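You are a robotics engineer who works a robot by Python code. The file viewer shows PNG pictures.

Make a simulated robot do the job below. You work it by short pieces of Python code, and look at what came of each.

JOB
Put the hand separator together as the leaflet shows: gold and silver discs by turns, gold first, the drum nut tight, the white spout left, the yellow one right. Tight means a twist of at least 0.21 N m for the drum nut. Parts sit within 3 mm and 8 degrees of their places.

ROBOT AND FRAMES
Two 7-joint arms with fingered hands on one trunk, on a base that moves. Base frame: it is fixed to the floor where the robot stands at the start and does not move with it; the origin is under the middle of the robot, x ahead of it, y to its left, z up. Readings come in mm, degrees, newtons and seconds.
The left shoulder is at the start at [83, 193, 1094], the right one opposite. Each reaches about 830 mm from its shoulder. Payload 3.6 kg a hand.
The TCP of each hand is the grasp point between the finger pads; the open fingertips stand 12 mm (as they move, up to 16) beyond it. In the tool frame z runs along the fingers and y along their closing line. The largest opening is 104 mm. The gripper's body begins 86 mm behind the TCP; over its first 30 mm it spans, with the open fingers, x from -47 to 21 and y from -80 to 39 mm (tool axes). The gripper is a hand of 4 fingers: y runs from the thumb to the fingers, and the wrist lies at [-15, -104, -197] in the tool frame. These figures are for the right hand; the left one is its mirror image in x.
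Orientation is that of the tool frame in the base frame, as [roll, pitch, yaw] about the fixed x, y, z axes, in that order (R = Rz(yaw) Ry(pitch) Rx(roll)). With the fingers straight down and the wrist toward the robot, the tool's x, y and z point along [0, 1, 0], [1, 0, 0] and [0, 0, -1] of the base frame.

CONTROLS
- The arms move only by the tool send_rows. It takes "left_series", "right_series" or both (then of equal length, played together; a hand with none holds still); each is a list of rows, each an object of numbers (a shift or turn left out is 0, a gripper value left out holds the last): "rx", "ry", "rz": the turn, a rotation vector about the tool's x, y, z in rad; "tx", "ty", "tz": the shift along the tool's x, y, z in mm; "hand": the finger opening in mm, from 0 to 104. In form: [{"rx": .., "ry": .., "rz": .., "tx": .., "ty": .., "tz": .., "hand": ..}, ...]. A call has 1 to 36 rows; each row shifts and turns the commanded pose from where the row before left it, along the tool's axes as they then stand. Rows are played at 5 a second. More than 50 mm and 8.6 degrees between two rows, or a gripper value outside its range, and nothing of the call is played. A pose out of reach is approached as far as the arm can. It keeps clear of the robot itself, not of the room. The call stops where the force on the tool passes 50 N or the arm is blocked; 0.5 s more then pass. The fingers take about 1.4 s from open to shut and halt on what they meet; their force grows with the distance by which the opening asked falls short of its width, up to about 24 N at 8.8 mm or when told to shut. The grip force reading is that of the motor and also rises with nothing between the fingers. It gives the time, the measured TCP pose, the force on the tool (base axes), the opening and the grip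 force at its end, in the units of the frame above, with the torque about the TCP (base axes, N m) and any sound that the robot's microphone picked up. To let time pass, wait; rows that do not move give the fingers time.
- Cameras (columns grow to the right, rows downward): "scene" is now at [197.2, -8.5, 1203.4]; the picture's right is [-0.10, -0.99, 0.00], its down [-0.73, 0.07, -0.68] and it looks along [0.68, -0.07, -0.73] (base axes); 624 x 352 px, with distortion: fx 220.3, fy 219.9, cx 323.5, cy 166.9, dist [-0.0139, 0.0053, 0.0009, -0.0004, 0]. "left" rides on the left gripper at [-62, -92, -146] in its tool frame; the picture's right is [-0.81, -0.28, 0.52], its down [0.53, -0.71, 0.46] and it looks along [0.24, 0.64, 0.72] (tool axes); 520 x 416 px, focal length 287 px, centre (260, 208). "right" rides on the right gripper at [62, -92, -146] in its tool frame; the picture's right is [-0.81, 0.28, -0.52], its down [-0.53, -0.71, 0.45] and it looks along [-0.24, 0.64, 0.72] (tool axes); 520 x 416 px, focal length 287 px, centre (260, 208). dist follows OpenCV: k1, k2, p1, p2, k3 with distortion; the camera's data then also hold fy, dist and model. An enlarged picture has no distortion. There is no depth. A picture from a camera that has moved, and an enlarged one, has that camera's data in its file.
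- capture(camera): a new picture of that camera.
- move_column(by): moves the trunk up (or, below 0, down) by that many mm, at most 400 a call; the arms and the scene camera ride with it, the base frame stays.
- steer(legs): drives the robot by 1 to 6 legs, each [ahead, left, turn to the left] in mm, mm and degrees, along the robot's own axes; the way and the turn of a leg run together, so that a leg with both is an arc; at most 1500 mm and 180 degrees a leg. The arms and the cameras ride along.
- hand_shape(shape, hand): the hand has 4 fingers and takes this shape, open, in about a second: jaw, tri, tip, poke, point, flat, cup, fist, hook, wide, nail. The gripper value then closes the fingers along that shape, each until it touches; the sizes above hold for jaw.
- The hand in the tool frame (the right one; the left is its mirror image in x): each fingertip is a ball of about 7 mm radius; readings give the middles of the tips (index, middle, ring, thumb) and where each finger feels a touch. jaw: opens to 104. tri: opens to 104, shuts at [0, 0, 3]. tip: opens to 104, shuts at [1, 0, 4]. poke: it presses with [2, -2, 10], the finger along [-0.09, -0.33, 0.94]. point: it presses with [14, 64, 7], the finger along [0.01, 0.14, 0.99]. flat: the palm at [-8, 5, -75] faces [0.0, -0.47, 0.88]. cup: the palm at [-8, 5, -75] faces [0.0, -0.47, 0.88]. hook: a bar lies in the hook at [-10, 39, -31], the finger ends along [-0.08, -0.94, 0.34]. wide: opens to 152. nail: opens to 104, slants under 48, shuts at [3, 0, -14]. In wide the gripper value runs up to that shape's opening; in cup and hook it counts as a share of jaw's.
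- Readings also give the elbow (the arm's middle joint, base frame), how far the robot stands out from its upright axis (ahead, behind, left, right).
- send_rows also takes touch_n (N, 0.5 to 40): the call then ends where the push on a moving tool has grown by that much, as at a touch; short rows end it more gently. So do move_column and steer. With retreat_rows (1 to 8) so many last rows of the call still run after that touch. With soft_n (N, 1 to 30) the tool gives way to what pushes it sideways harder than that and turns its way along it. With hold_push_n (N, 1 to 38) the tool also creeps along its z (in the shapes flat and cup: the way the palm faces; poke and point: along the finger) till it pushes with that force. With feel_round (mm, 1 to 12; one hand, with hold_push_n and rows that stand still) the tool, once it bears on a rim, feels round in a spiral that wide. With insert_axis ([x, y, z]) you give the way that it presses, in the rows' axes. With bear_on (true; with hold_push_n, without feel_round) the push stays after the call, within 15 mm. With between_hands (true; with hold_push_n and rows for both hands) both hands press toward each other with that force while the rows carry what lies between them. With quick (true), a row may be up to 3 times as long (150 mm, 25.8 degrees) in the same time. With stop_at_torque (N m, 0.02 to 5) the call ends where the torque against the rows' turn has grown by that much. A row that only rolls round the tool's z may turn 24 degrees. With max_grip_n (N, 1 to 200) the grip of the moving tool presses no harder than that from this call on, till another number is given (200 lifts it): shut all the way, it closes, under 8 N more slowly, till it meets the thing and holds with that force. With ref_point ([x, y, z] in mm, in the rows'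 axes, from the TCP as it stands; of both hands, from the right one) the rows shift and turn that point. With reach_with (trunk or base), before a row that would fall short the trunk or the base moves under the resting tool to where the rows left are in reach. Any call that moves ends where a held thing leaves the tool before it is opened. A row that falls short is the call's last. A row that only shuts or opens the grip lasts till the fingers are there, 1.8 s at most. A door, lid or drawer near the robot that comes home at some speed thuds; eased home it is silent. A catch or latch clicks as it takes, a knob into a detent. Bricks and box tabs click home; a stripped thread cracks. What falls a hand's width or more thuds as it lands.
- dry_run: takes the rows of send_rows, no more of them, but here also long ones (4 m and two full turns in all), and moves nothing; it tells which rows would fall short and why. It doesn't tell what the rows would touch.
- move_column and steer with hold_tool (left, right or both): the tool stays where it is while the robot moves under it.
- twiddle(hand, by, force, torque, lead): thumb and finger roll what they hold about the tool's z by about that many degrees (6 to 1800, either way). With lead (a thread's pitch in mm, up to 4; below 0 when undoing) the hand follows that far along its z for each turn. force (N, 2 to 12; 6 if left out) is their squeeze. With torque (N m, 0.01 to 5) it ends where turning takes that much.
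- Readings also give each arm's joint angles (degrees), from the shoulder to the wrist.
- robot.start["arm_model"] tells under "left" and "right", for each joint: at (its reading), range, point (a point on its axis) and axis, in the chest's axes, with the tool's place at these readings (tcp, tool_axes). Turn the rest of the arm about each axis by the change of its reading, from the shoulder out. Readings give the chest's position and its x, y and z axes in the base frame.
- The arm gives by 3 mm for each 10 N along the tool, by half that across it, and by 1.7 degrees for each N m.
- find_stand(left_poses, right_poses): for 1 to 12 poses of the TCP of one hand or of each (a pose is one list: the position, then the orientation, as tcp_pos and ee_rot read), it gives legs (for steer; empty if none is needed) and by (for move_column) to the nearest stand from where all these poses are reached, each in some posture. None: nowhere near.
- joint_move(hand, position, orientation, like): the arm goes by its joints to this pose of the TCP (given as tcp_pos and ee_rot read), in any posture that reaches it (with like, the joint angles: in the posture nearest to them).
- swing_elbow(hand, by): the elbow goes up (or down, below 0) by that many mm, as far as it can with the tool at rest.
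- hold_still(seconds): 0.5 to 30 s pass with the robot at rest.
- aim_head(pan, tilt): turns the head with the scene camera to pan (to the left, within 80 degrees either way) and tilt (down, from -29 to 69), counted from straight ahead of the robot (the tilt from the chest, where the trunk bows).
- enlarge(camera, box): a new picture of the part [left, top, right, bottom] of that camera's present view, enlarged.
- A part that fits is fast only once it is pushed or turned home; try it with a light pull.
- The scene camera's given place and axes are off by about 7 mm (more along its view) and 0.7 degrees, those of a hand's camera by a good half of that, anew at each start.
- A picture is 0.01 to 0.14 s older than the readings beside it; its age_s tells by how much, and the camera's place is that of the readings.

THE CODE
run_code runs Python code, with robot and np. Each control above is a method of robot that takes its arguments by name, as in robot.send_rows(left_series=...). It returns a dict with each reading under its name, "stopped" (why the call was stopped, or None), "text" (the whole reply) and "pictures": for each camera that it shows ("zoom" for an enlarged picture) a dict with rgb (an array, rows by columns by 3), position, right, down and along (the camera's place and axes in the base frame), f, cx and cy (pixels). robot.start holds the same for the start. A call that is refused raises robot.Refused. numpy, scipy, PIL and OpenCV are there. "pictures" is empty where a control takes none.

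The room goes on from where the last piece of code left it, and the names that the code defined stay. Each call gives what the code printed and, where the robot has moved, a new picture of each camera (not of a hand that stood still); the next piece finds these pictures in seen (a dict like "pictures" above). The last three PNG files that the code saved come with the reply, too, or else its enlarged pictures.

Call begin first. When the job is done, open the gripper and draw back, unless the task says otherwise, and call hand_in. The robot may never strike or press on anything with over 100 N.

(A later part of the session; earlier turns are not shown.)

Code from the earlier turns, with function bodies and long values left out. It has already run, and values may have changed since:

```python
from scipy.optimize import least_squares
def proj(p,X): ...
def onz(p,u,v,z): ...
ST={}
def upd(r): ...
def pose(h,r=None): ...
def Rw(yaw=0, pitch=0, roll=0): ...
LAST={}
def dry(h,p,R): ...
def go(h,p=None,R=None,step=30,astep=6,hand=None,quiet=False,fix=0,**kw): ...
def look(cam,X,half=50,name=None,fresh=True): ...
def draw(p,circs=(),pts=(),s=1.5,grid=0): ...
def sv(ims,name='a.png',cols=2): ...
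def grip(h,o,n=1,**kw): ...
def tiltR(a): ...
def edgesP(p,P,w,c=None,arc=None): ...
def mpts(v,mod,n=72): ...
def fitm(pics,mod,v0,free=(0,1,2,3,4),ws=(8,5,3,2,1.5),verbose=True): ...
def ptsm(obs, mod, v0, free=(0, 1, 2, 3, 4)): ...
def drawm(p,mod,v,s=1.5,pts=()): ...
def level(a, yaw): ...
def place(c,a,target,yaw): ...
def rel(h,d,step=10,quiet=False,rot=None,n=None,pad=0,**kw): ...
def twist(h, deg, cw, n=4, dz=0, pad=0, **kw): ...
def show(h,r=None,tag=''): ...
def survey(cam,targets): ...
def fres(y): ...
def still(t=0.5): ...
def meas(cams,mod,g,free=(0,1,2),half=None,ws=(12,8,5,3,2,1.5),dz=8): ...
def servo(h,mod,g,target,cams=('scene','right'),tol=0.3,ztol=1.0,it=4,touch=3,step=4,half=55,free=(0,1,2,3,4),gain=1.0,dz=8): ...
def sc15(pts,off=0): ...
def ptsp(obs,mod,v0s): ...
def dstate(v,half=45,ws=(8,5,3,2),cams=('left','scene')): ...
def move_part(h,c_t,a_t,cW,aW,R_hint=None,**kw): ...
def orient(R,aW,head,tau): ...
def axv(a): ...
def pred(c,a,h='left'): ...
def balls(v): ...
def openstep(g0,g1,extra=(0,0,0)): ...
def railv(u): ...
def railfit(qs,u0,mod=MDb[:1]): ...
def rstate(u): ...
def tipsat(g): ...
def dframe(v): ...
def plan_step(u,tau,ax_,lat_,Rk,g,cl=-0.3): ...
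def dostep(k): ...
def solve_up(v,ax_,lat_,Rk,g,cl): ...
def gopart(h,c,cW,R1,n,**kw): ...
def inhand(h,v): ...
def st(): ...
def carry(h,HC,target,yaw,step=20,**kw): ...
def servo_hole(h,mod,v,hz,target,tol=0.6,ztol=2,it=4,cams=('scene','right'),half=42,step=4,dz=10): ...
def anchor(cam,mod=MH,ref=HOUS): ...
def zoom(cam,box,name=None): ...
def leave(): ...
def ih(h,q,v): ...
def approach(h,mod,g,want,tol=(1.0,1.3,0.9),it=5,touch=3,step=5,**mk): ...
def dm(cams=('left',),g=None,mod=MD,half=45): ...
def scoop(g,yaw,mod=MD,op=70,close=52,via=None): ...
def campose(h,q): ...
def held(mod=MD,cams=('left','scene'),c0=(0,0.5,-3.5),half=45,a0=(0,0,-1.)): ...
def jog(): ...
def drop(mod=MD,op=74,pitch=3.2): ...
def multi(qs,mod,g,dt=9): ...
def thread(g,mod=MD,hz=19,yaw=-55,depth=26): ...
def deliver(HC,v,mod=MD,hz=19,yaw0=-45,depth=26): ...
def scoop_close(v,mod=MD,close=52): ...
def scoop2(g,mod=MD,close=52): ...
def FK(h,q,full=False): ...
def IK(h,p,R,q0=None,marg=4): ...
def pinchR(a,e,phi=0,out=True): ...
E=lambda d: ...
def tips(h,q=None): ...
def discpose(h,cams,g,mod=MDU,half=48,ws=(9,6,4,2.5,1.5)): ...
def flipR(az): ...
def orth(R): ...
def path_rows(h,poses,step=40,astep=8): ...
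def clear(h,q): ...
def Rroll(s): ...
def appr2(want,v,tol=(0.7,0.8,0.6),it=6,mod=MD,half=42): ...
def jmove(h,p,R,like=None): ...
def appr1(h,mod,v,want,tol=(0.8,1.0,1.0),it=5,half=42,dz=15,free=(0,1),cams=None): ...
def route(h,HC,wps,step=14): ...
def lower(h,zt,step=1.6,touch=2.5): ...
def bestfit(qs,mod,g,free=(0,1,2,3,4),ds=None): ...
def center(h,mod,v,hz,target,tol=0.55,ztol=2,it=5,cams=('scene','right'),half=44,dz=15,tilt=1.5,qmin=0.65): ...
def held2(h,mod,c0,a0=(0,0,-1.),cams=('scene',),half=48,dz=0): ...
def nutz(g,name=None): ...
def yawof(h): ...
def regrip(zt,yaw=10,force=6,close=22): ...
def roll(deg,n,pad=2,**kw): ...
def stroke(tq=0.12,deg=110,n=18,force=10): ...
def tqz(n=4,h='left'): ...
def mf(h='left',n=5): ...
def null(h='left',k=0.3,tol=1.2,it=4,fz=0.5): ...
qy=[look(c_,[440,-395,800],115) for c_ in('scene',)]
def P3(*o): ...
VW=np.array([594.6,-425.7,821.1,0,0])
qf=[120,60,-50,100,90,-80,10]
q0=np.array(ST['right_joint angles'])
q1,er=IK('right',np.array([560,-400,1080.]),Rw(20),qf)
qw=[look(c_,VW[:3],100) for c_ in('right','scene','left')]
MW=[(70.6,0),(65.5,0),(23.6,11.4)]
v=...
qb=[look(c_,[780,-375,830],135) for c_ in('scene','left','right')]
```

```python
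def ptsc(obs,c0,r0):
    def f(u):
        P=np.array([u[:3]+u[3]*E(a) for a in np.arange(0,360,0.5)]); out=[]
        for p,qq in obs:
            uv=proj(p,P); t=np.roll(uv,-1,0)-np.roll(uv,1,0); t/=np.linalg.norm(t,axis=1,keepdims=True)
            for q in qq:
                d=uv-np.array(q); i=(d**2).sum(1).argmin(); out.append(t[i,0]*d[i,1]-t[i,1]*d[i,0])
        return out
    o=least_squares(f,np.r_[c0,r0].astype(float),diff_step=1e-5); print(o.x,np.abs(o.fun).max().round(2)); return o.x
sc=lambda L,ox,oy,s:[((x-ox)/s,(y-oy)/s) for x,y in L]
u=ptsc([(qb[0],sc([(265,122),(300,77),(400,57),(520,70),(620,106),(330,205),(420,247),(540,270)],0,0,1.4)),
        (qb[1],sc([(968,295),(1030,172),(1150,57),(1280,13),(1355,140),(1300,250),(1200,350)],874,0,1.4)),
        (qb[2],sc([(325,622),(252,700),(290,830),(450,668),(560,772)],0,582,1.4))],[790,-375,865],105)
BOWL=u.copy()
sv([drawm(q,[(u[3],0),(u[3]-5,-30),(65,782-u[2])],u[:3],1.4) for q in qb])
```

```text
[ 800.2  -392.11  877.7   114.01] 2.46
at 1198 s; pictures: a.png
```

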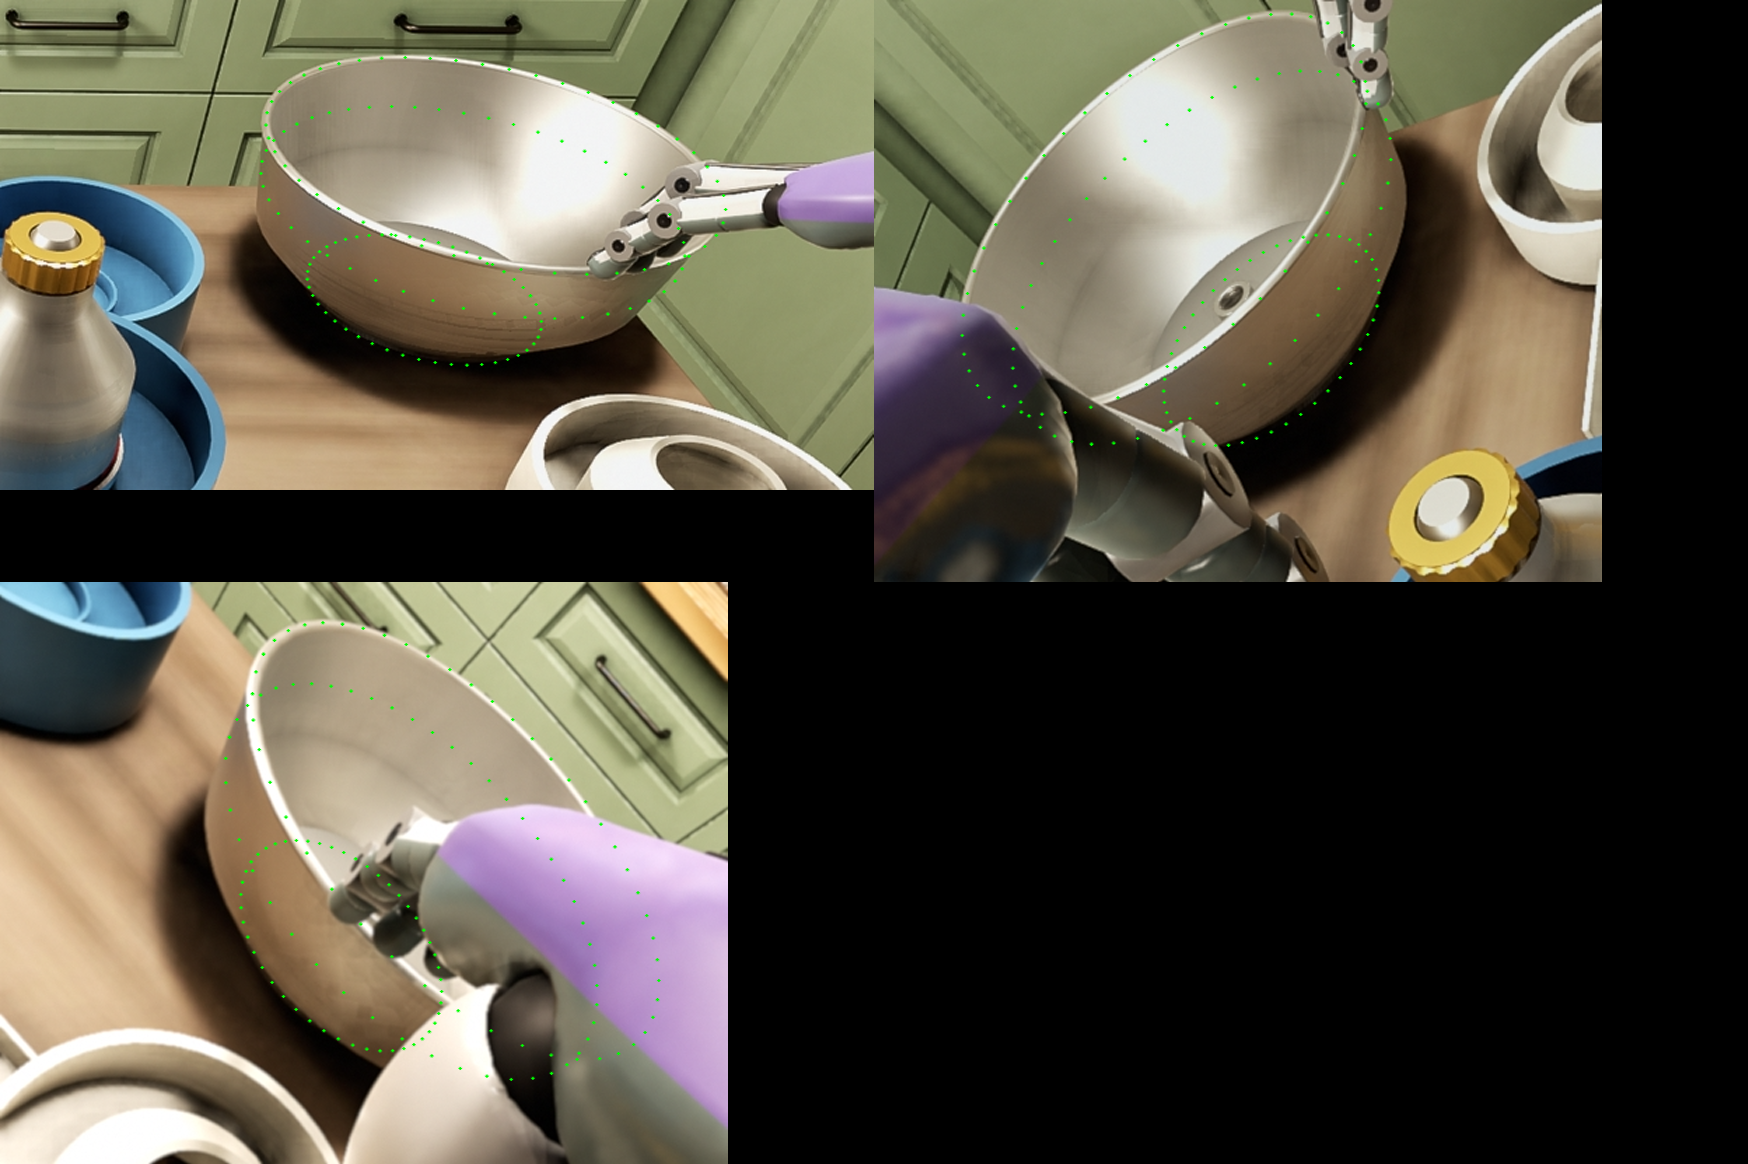

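```python
MW=[(70.0,0),(65.2,0),(23.3,11.4)]
R=Rw(50); cWant=np.array([-5.5,0,-21.])
go('right',np.array([594,-426.8,821+50])-R@np.array([-5.5,0,0]),R,step=10,astep=4); still()
v=np.array([594,-426.8,821.1,0,0])
v,qs=appr1('right',MW,v,[-5.5,0,8],tol=(1.2,1.2,3),dz=0,half=85)
T=tips('right',qs[0]); print(np.hypot(*(T[:,:2]-v[:2]).T))
sv([drawm(qs[0],MW,v,1.3,T)]+[drawm(look(c_,v[:3],110),MW,v,1.3,T) for c_ in('scene','left')])
```

```text
r p[ 591.2 -423.2  870.3] ypr[49.9  0.3 -0.1] F[-0.4  0.2 -0.2] T[ 0.    0.   -0.02] gap 151.9 gf 0.1  
fit [ 594.76 -426.97  821.1     0.      0.  ] inl 0.72 83
  in hand [-4.15 -1.49 49.78]
fit [ 596.12 -426.82  821.1     0.      0.  ] inl 0.74 72
  in hand [-6.65  2.85  8.47]
fit [ 596.95 -428.24  821.1     0.      0.  ] inl 0.58 77
  in hand [-7.81 -2.54  7.31]
fit [ 597.32 -429.63  821.1     0.      0.  ] inl 0.58 76
  in hand [-7.65 -1.46  8.76]
fit [ 597.53 -429.92  821.1     0.      0.  ] inl 0.61 76
  in hand [-7.89  1.54  7.38]
fit [ 597.29 -429.99  821.1     0.      0.  ] inl 0.53 78
  in hand [-5.27 -1.23  6.92]
[84.02 84.13 87.72 82.25]
at 1209 s; pictures: scene, right, a.png
```

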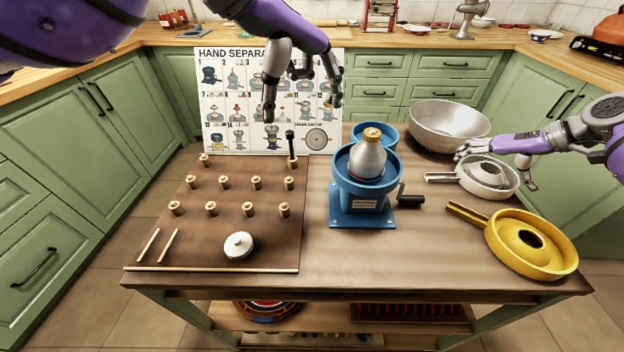

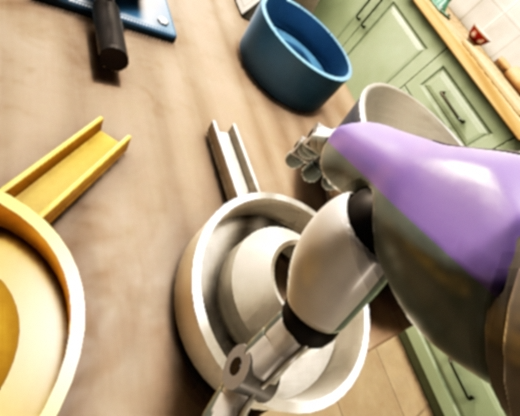

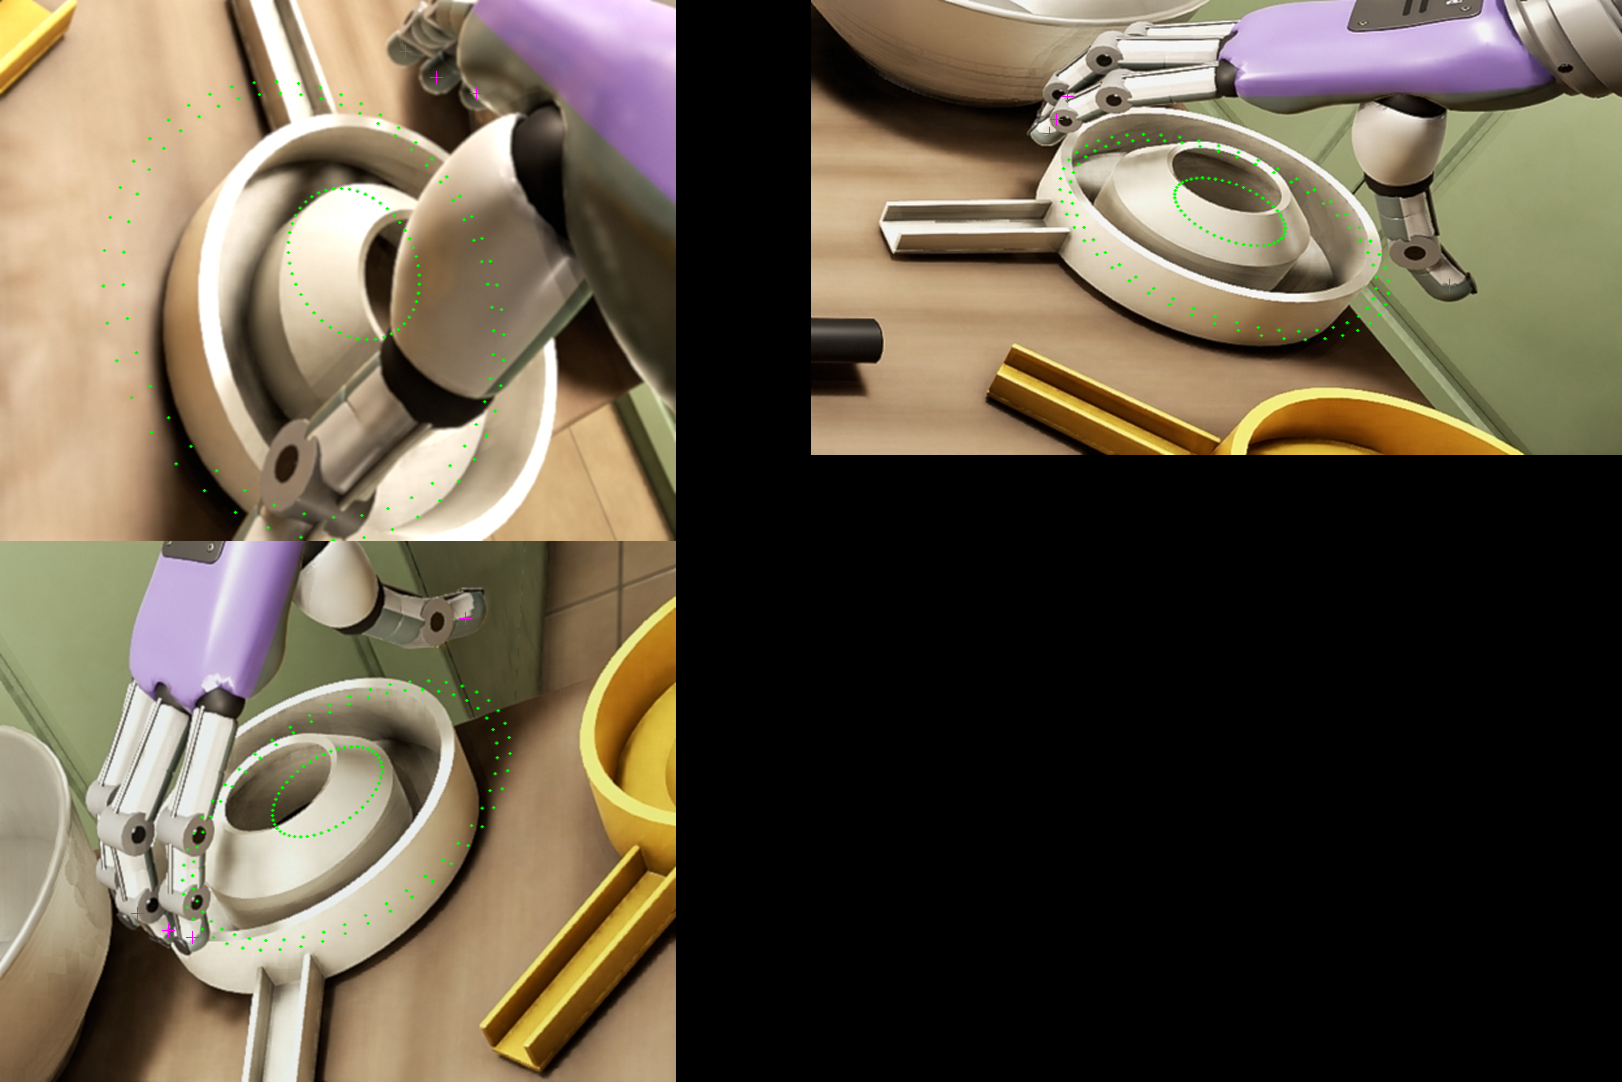

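```python
show('right'); print(ST['right_joint angles'])
q_a=[look(c_,[615,-425,815],110) for c_ in('scene','left')]
va=fitm(q_a,MW,[616,-424,821.1],free=(0,1,2),ws=(14,9,5,3,2)); va=fitm(q_a,MW,va,ws=(4,3,2))
r=upd(robot.hold_still(seconds=3)); print(r.get('heard'))
q_b=[look(c_,[615,-425,815],110) for c_ in('scene','left')]
vb=fitm(q_b,MW,va,free=(0,1,2),ws=(14,9,5,3,2)); vb=fitm(q_b,MW,vb,ws=(4,3,2))
sv([drawm(q,MW,va,1.3) for q in q_a]+[drawm(q,MW,vb,1.3) for q in q_b])
```

```text
r p[ 594.3 -426.7  827.1] ypr[49.7  0.3 -0. ] Fm[-0.1  0.2  0.2] T[0.   0.01 0.  ] gap 151.9 gf 0.1  
[90.8, 56.0, -45.9, 54.0, 98.8, -74.4, -62.8]
fit [ 625.94 -443.33  818.17    0.      0.  ] inl 0.36 384
fit [ 625.73 -446.85  815.91   -0.68   -0.35] inl 0.53 398
None
fit [ 618.88 -440.91  822.6    -0.68   -0.35] inl 0.42 426
fit [ 618.64 -440.44  822.55    0.44    0.25] inl 0.46 424
at 1212 s; pictures: scene, a.png
```

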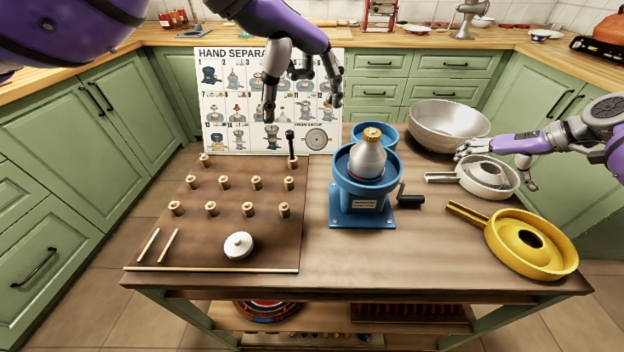

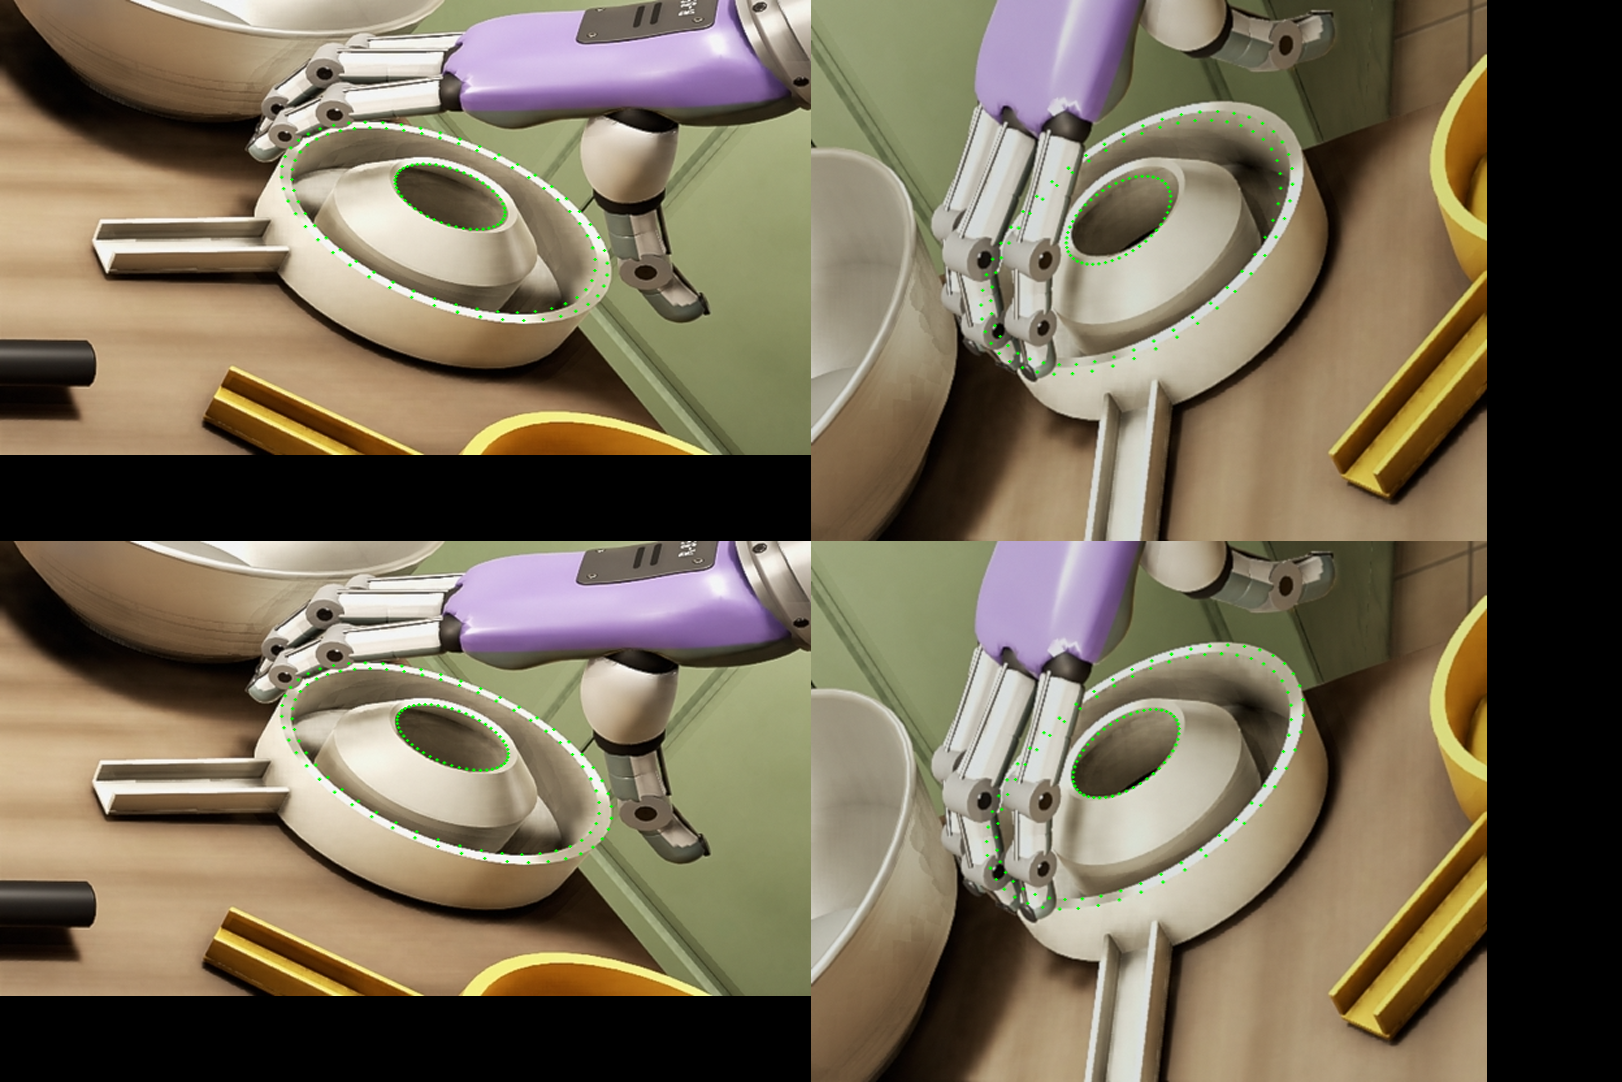

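```python
import os,glob
print(os.getcwd()); fs=sorted(glob.glob('*.png'),key=os.path.getmtime); print(len(fs),fs[-50:])
r=robot.capture(camera='right'); print(r['text'][:600]); print(r['pictures']['right'].keys())
```

```text
/workdir/runs/start0
4 ['r.png', 'c.png', 'b.png', 'a.png']
taken
dict_keys(['position', 'right', 'down', 'along', 'f', 'cx', 'cy', 'age_s', 'rgb'])
at 1212 s; pictures: none, as the robot has not moved
```

```python
rel('right',[0,0,60],step=8)
MYr=[(70.0,0),(65.2,0)]
g=onz(qy[0],(1520-936)/1.5,(900-624)/1.5,821); print(g)
vy0=fitm(qy,MYr,g,free=(0,1),ws=(20,14,9,5,3,2))
qy2=look('scene',[440,-395,800],115); vy1=fitm([qy2],MYr,vy0,free=(0,1),ws=(14,9,5,3,2))
qb2=look('scene',[780,-375,830],135)
MBr=[(114.5,0)]
b0=fitm(qb[:1],MBr,BOWL[:3],free=(0,1),ws=(6,4,3,2)); b1=fitm([qb2],MBr,BOWL[:3],free=(0,1),ws=(6,4,3,2))
q_c=[look(c_,[618,-440,815],100) for c_ in('scene','right')]
vc=fitm(q_c,MW,vb,free=(0,1,2),ws=(9,5,3,2))
sv([drawm(qy[0],MYr,vy0,1.3),drawm(qy2,MYr,vy1,1.3)]+[drawm(q,MW,vc,1.3) for q in q_c])
```

```text
r p[ 595.3 -427.1  887.8] ypr[49.7  0.3 -0. ] F[ 0.   1.1 -0.3] T[-0.02 -0.03 -0.01] gap 151.9 gf 0.2  
[ 422.94 -420.56  821.  ]
fit [ 430.6  -422.58  821.      0.      0.  ] inl 0.81 144
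fit [ 430.2  -422.55  821.      0.      0.  ] inl 0.81 144
fit [ 802.07 -390.64  877.7     0.      0.  ] inl 0.49 69
fit [ 802.32 -390.82  877.7     0.      0.  ] inl 0.57 67
fit [ 620.25 -443.11  820.      0.44    0.25] inl 0.56 399
at 1214 s; pictures: scene, right, a.png
```

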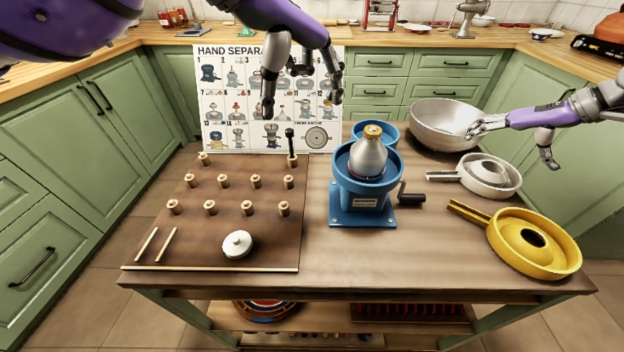

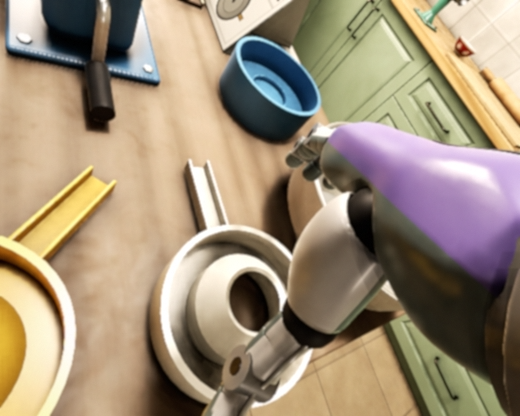

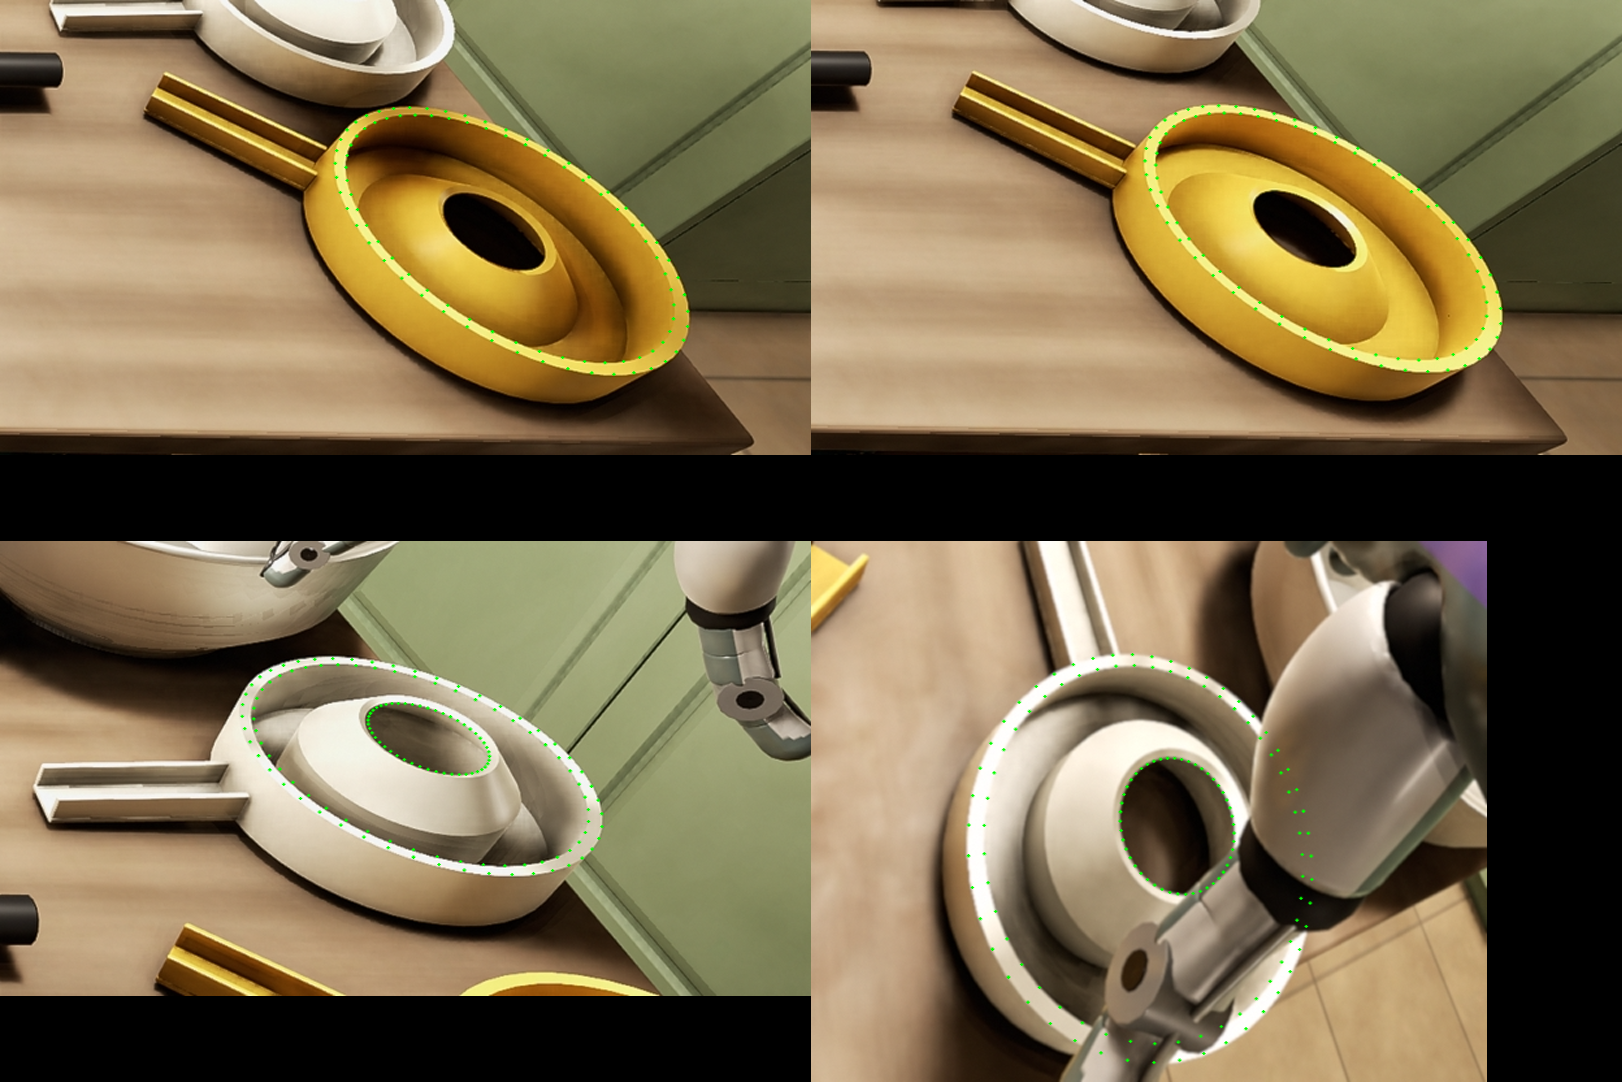

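```python
go('left',[580,190,1040],Rw(-90),step=25,hand=40)
VW=np.array([620.2,-443.1,820.6,0,0])
R=Rw(-28)
go('right',[600,-435,910],Rw(10),step=10,astep=5,quiet=True)
go('right',VW[:3]+[0,0,75]-R@np.array([-5.5,0,0]),R,step=10,astep=5); still()
def sees(h,mod,v,half=95,cams=('scene',),free=(0,1)):
    qs=[look(c_,v[:3],half) for c_ in (h,)+tuple(cams)]
    vs=[fitm([q],mod,v,free=free,ws=(12,8,5,3,2)) for q in qs]; c=ih(h,qs[0],vs[0])[0]; print('  in hand',c)
    return vs[0],c,qs
v,c,qs=sees('right',MW,VW)
go('right',v[:3]+[0,0,22]-R@np.array([-5.5,0,0]),R,step=8,touch_n=3); still()
v,c,qs=sees('right',MW,v)
T=tips('right',qs[0]); print(np.hypot(*(T[:,:2]-v[:2]).T),ST['right_joint angles'])
sv([drawm(q,MW,v,1.3,T) for q in qs])
```

```text
l p[ 577.   191.5 1040.1] ypr[-90.1   0.2   0.1] F[0.  0.1 0.2] T[0.01 0.01 0.  ] gap 40.7 gf 0.0  
r p[ 624.1 -438.5  897. ] ypr[-27.9   0.2  -0.2] F[1.  0.4 0.3] T[-0.02 -0.03 -0.01] gap 151.9 gf 0.0  
fit [ 621.84 -444.7   820.6     0.      0.  ] inl 0.80 198
fit [ 619.68 -441.78  820.6     0.      0.  ] inl 0.82 216
  in hand [-6.11  0.51 76.96]
r p[ 623.3 -440.2  841.6] ypr[-27.8   0.    0.3] F[-0.1 -0.1  0.3] T[-0.03 -0.04  0.01] gap 151.9 gf 0.1  
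fit [ 621.83 -445.01  820.6     0.      0.  ] inl 0.80 183
fit [ 619.84 -441.68  820.6     0.      0.  ] inl 0.79 205
  in hand [-4.34 -0.32 21.53]
[83.04 83.35 87.19 83.04] [90.7, 60.9, -53.5, 82.5, 47.8, -68.9, 47.6]
at 1224 s; pictures: scene, right, left, a.png
```

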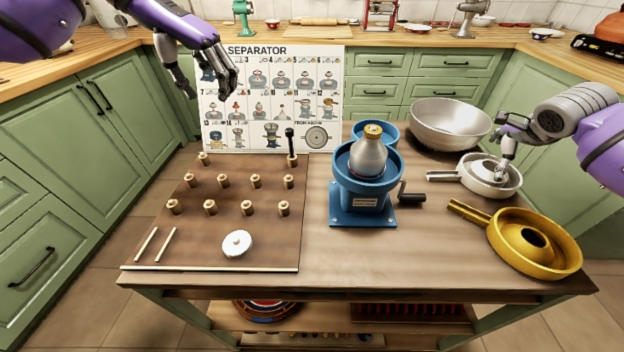

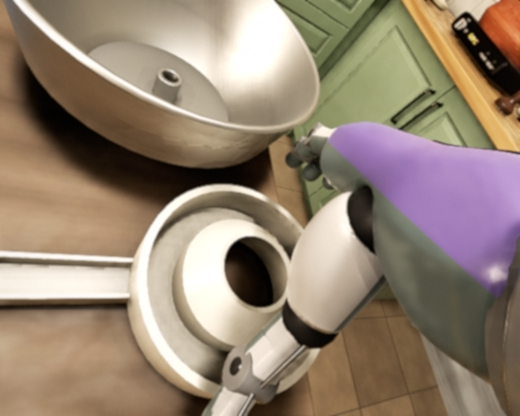

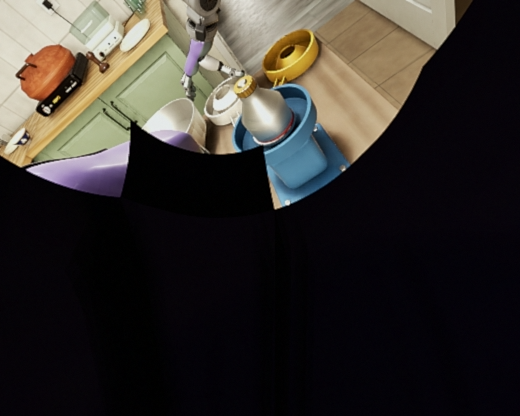

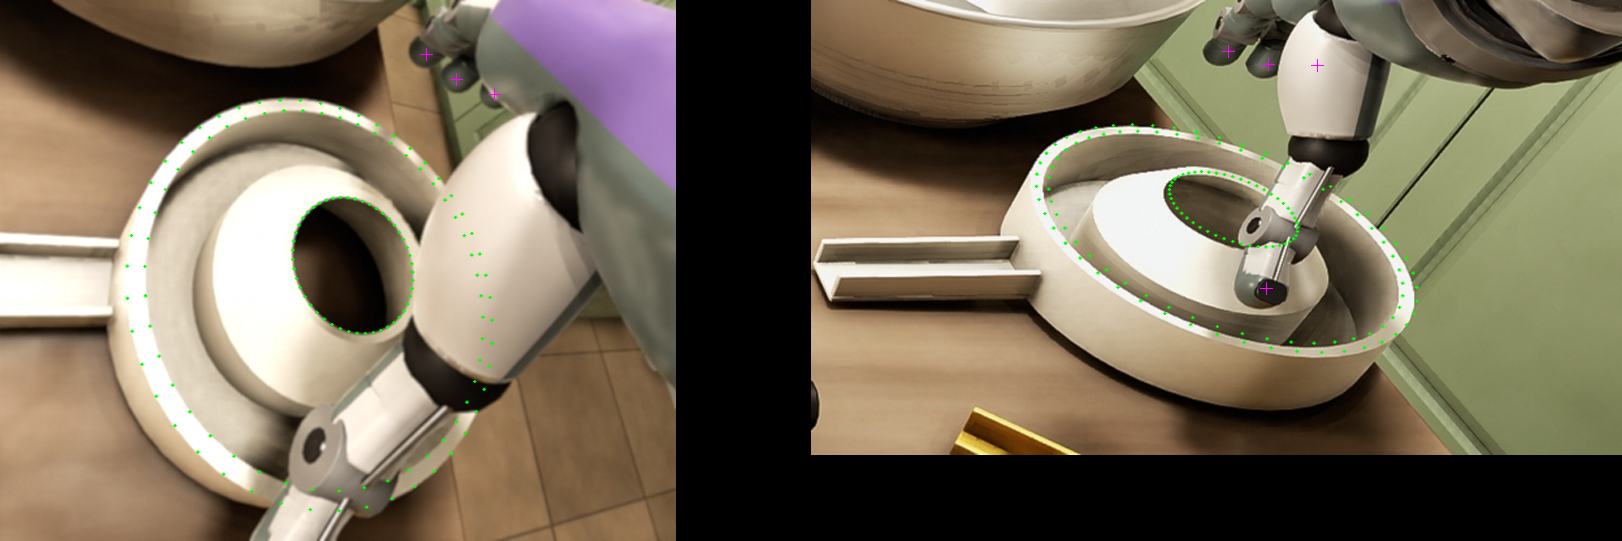

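```python
r=rel('right',pose('right')[1]@(c-[-5.5,0,-21]),step=4,touch_n=2.5,pad=3)
v,c,qs=sees('right',MW,v)
if not r['stopped'] and abs(c[1])<3 and abs(c[0]+5.5)<4:
    grip('right',143,2,max_grip_n=10); grip('right',125,5); show('right'); print(LAST['r'].get('right_touch'),ST['right_fingertips'])
    rel('right',[0,0,10],step=2,pad=4); print(LAST['r'].get('right_touch'))
    HR,v,qs=held2('right',MW,c,half=95)
    r=upd(robot.swing_elbow(hand='left',by=90)); print(ST['left_joint angles'],r['stopped'])
sv([drawm(q,MW,v,1.3) for q in qs])
```

```text
r p[ 623.5 -438.7  801.8] ypr[-27.8  -0.1   0.3] Fm[-1.3  0.2  2.9] T[ 0.02  0.04 -0.04] gap 151.9 gf 0.0 ---x {'stopped': 'stopped in row 13 (right hand): the force on the tool changed by as much as was asked; the commanded pose now '}
fit [ 619.79 -444.34  820.6     0.      0.  ] inl 0.64 170
fit [ 619.8  -441.59  820.6     0.      0.  ] inl 0.75 186
  in hand [ -5.81   0.03 -19.43]
at 1227 s; pictures: scene, right, a.png
```

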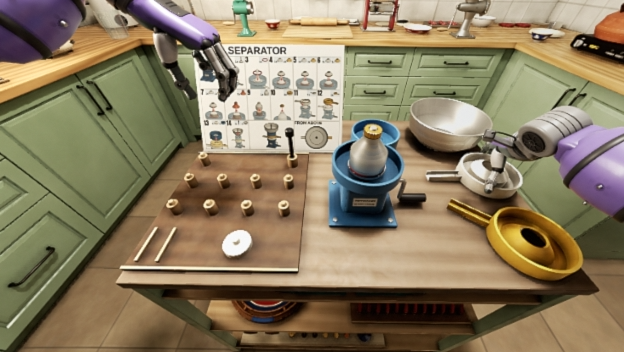

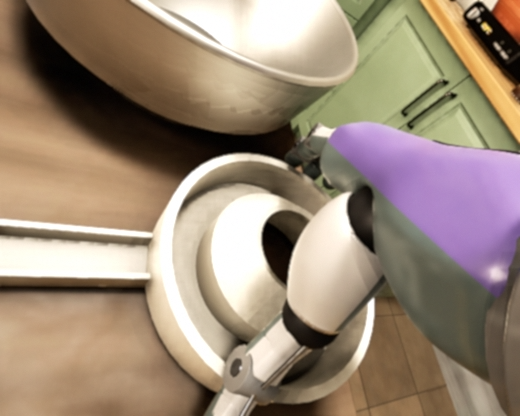

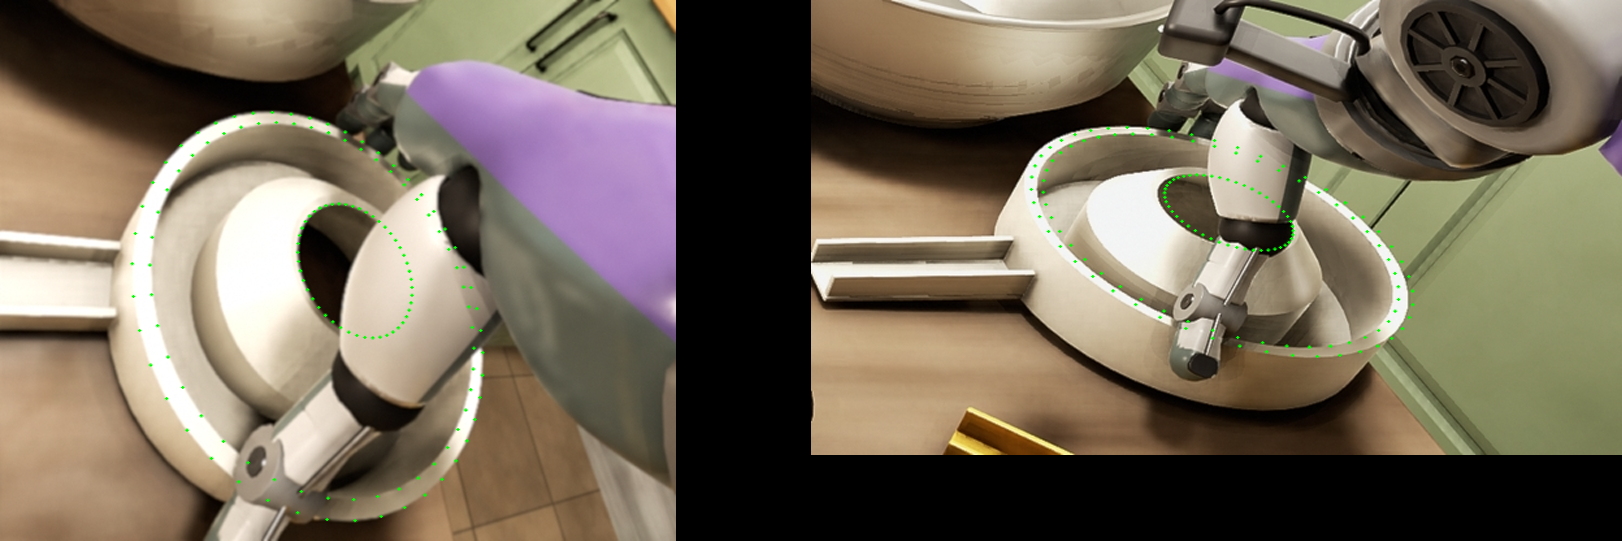

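```python
print(ST['right_touch'],ST['right_fingertips'])
rel('right',[0,0,3],step=1,pad=2,quiet=True)
grip('right',146,2,max_grip_n=10); show('right'); print(LAST['r'].get('right_touch'),ST['right_fingertips'])
grip('right',128,6); show('right'); print(LAST['r'].get('right_touch'),ST['right_fingertips'])
r=upd(robot.swing_elbow(hand='left',by=90)); print(ST['left_joint angles'],r['stopped'])
ql=look('left',v[:3]+[0,0,15],110); qs_=look('scene',v[:3]+[0,0,15],100); qr=look('right',v[:3]+[0,0,15],95)
sv([draw(q,(),(),1.3) for q in(ql,qs_,qr)])
```

```text
[None, None, None, [-1.0, -69.2, -17.0]] [[5.5, 82.2, -14.0], [-11.0, 82.8, -12.5], [-27.3, 83.8, -16.9], [0.4, -84.4, -15.9]]
r p[ 623.9 -437.   804.3] ypr[-27.8  -0.1   0.3] Fm[0.1 0.1 0.6] T[0.03 0.11 0.  ] gap 147.3 gf 4.3 x-xx 
[[4.9, 71.8, -14.0], None, [-26.9, 70.8, -13.2], [-0.9, -65.8, -14.1]] [[5.2, 79.0, -10.5], [-11.9, 80.0, -11.0], [-27.9, 76.4, -11.0], [-0.1, -78.7, -11.5]]
r p[ 624.  -437.1  804.5] ypr[-27.8  -0.1   0.3] Fm[0.1 0.1 2.1] T[ 0.03  0.11 -0.02] gap 145.9 gf 4.8 xxxx 
[[5.5, 72.5, -14.2], [-9.7, 73.0, -10.3], [-27.1, 71.1, -13.0], [-0.8, -67.5, -12.7]] [[5.2, 79.0, -10.5], [-11.0, 78.6, -10.0], [-27.5, 76.2, -10.7], [-0.4, -79.2, -11.4]]
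[149.1, 41.4, -110.1, 65.0, 142.9, -82.5, -69.2] None
at 1233 s; pictures: scene, right, a.png
```

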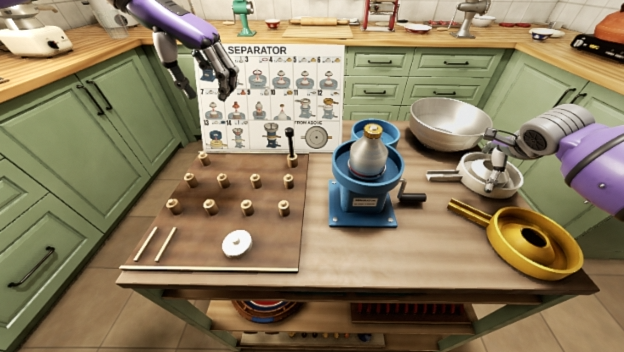

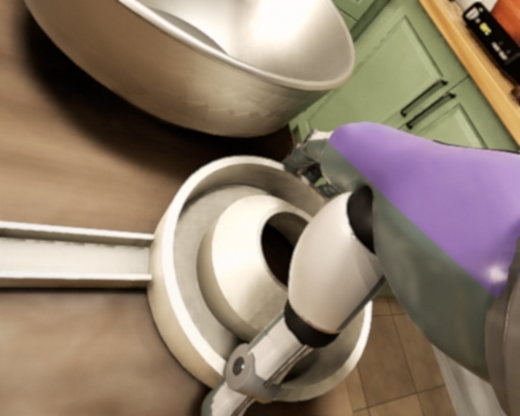

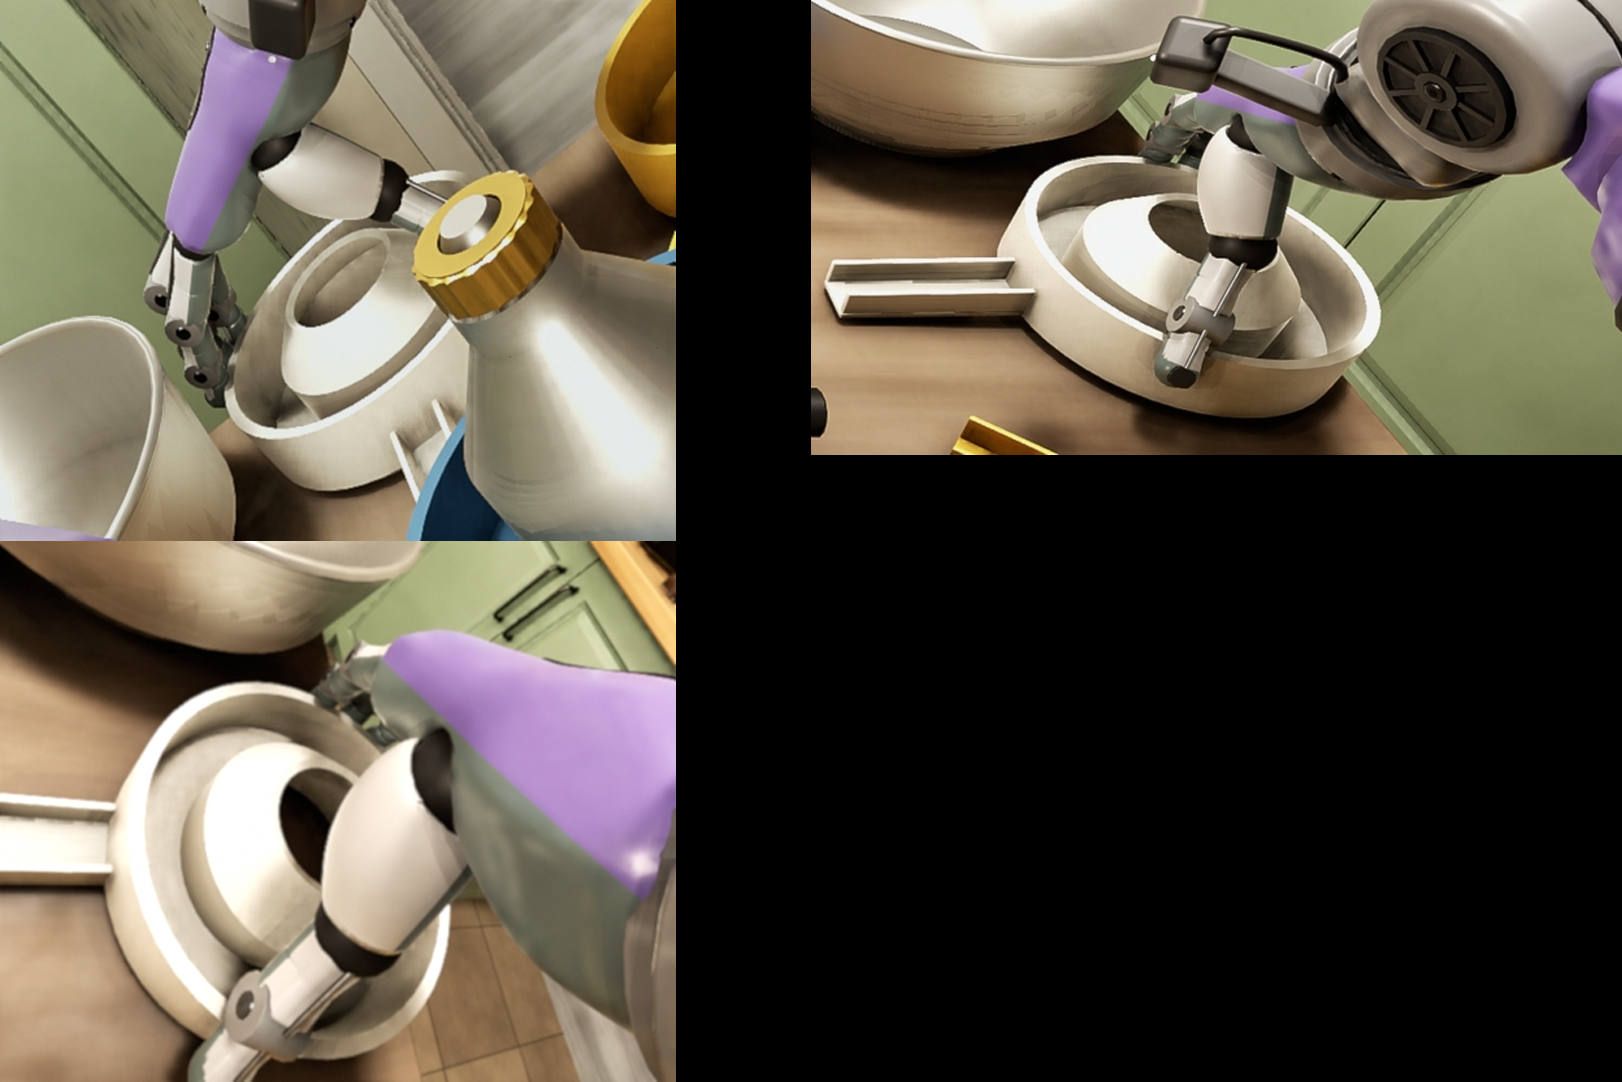

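```python
grip('right',152,4); rel('right',[0,0,45],step=5,quiet=True); rel('right',[-30,0,50],step=10,quiet=True)
upd(robot.hand_shape(shape='tri',hand='right')); grip('right',20,5)
v=np.array([620.5,-444,820.6,0,0]); YP=35
def pinchpose(v,yaw,pitch=10,depth=11,r=67.6,off=0):
    R=Rw(yaw,pitch); P=v[:3]-E(yaw)*(r+off)-[0,0,depth]; return P-R@np.array([0,0,3.5]),R
P,R=pinchpose(v,YP)
print(dry('right',P+[0,0,50],R))
go('right',P+[0,0,50],R,step=15,astep=5); still()
v,c,qs=sees('right',MW,v,half=100)
T=tips('right',qs[0]); print(np.hypot(*(T[:,:2]-v[:2]).T),T[:,2],ST['right_joint angles'])
sv([drawm(q,MW,v,1.3,T) for q in qs])
```

```text
every row is in reach
right fingertips at the last pose, as now bent (base frame): [[859.0, -509.0, 860.0], [872.0, -520.0, 860.0], [864.0, -556.0, 915.0], [844.0, -541.0, 855.0]]
r p[ 565.1 -483.3  862.4] ypr[35.1 10.3 -0.2] F[-0.2 -1.   0.2] T[-0.01 -0.03  0.  ] gap 18.1 gf 0.0  
fit [ 620.  -445.7  820.6    0.     0. ] inl 0.68 146
fit [ 620.16 -442.95  820.6     0.      0.  ] inl 0.83 216
  in hand [-1.23 57.89 53.32]
[50.03 49.9  86.54 83.43] [862.68 861.69 916.19 856.33] [80.3, 71.9, -40.4, 65.9, 112.8, -61.8, -55.8]
at 1245 s; pictures: scene, right, a.png
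```

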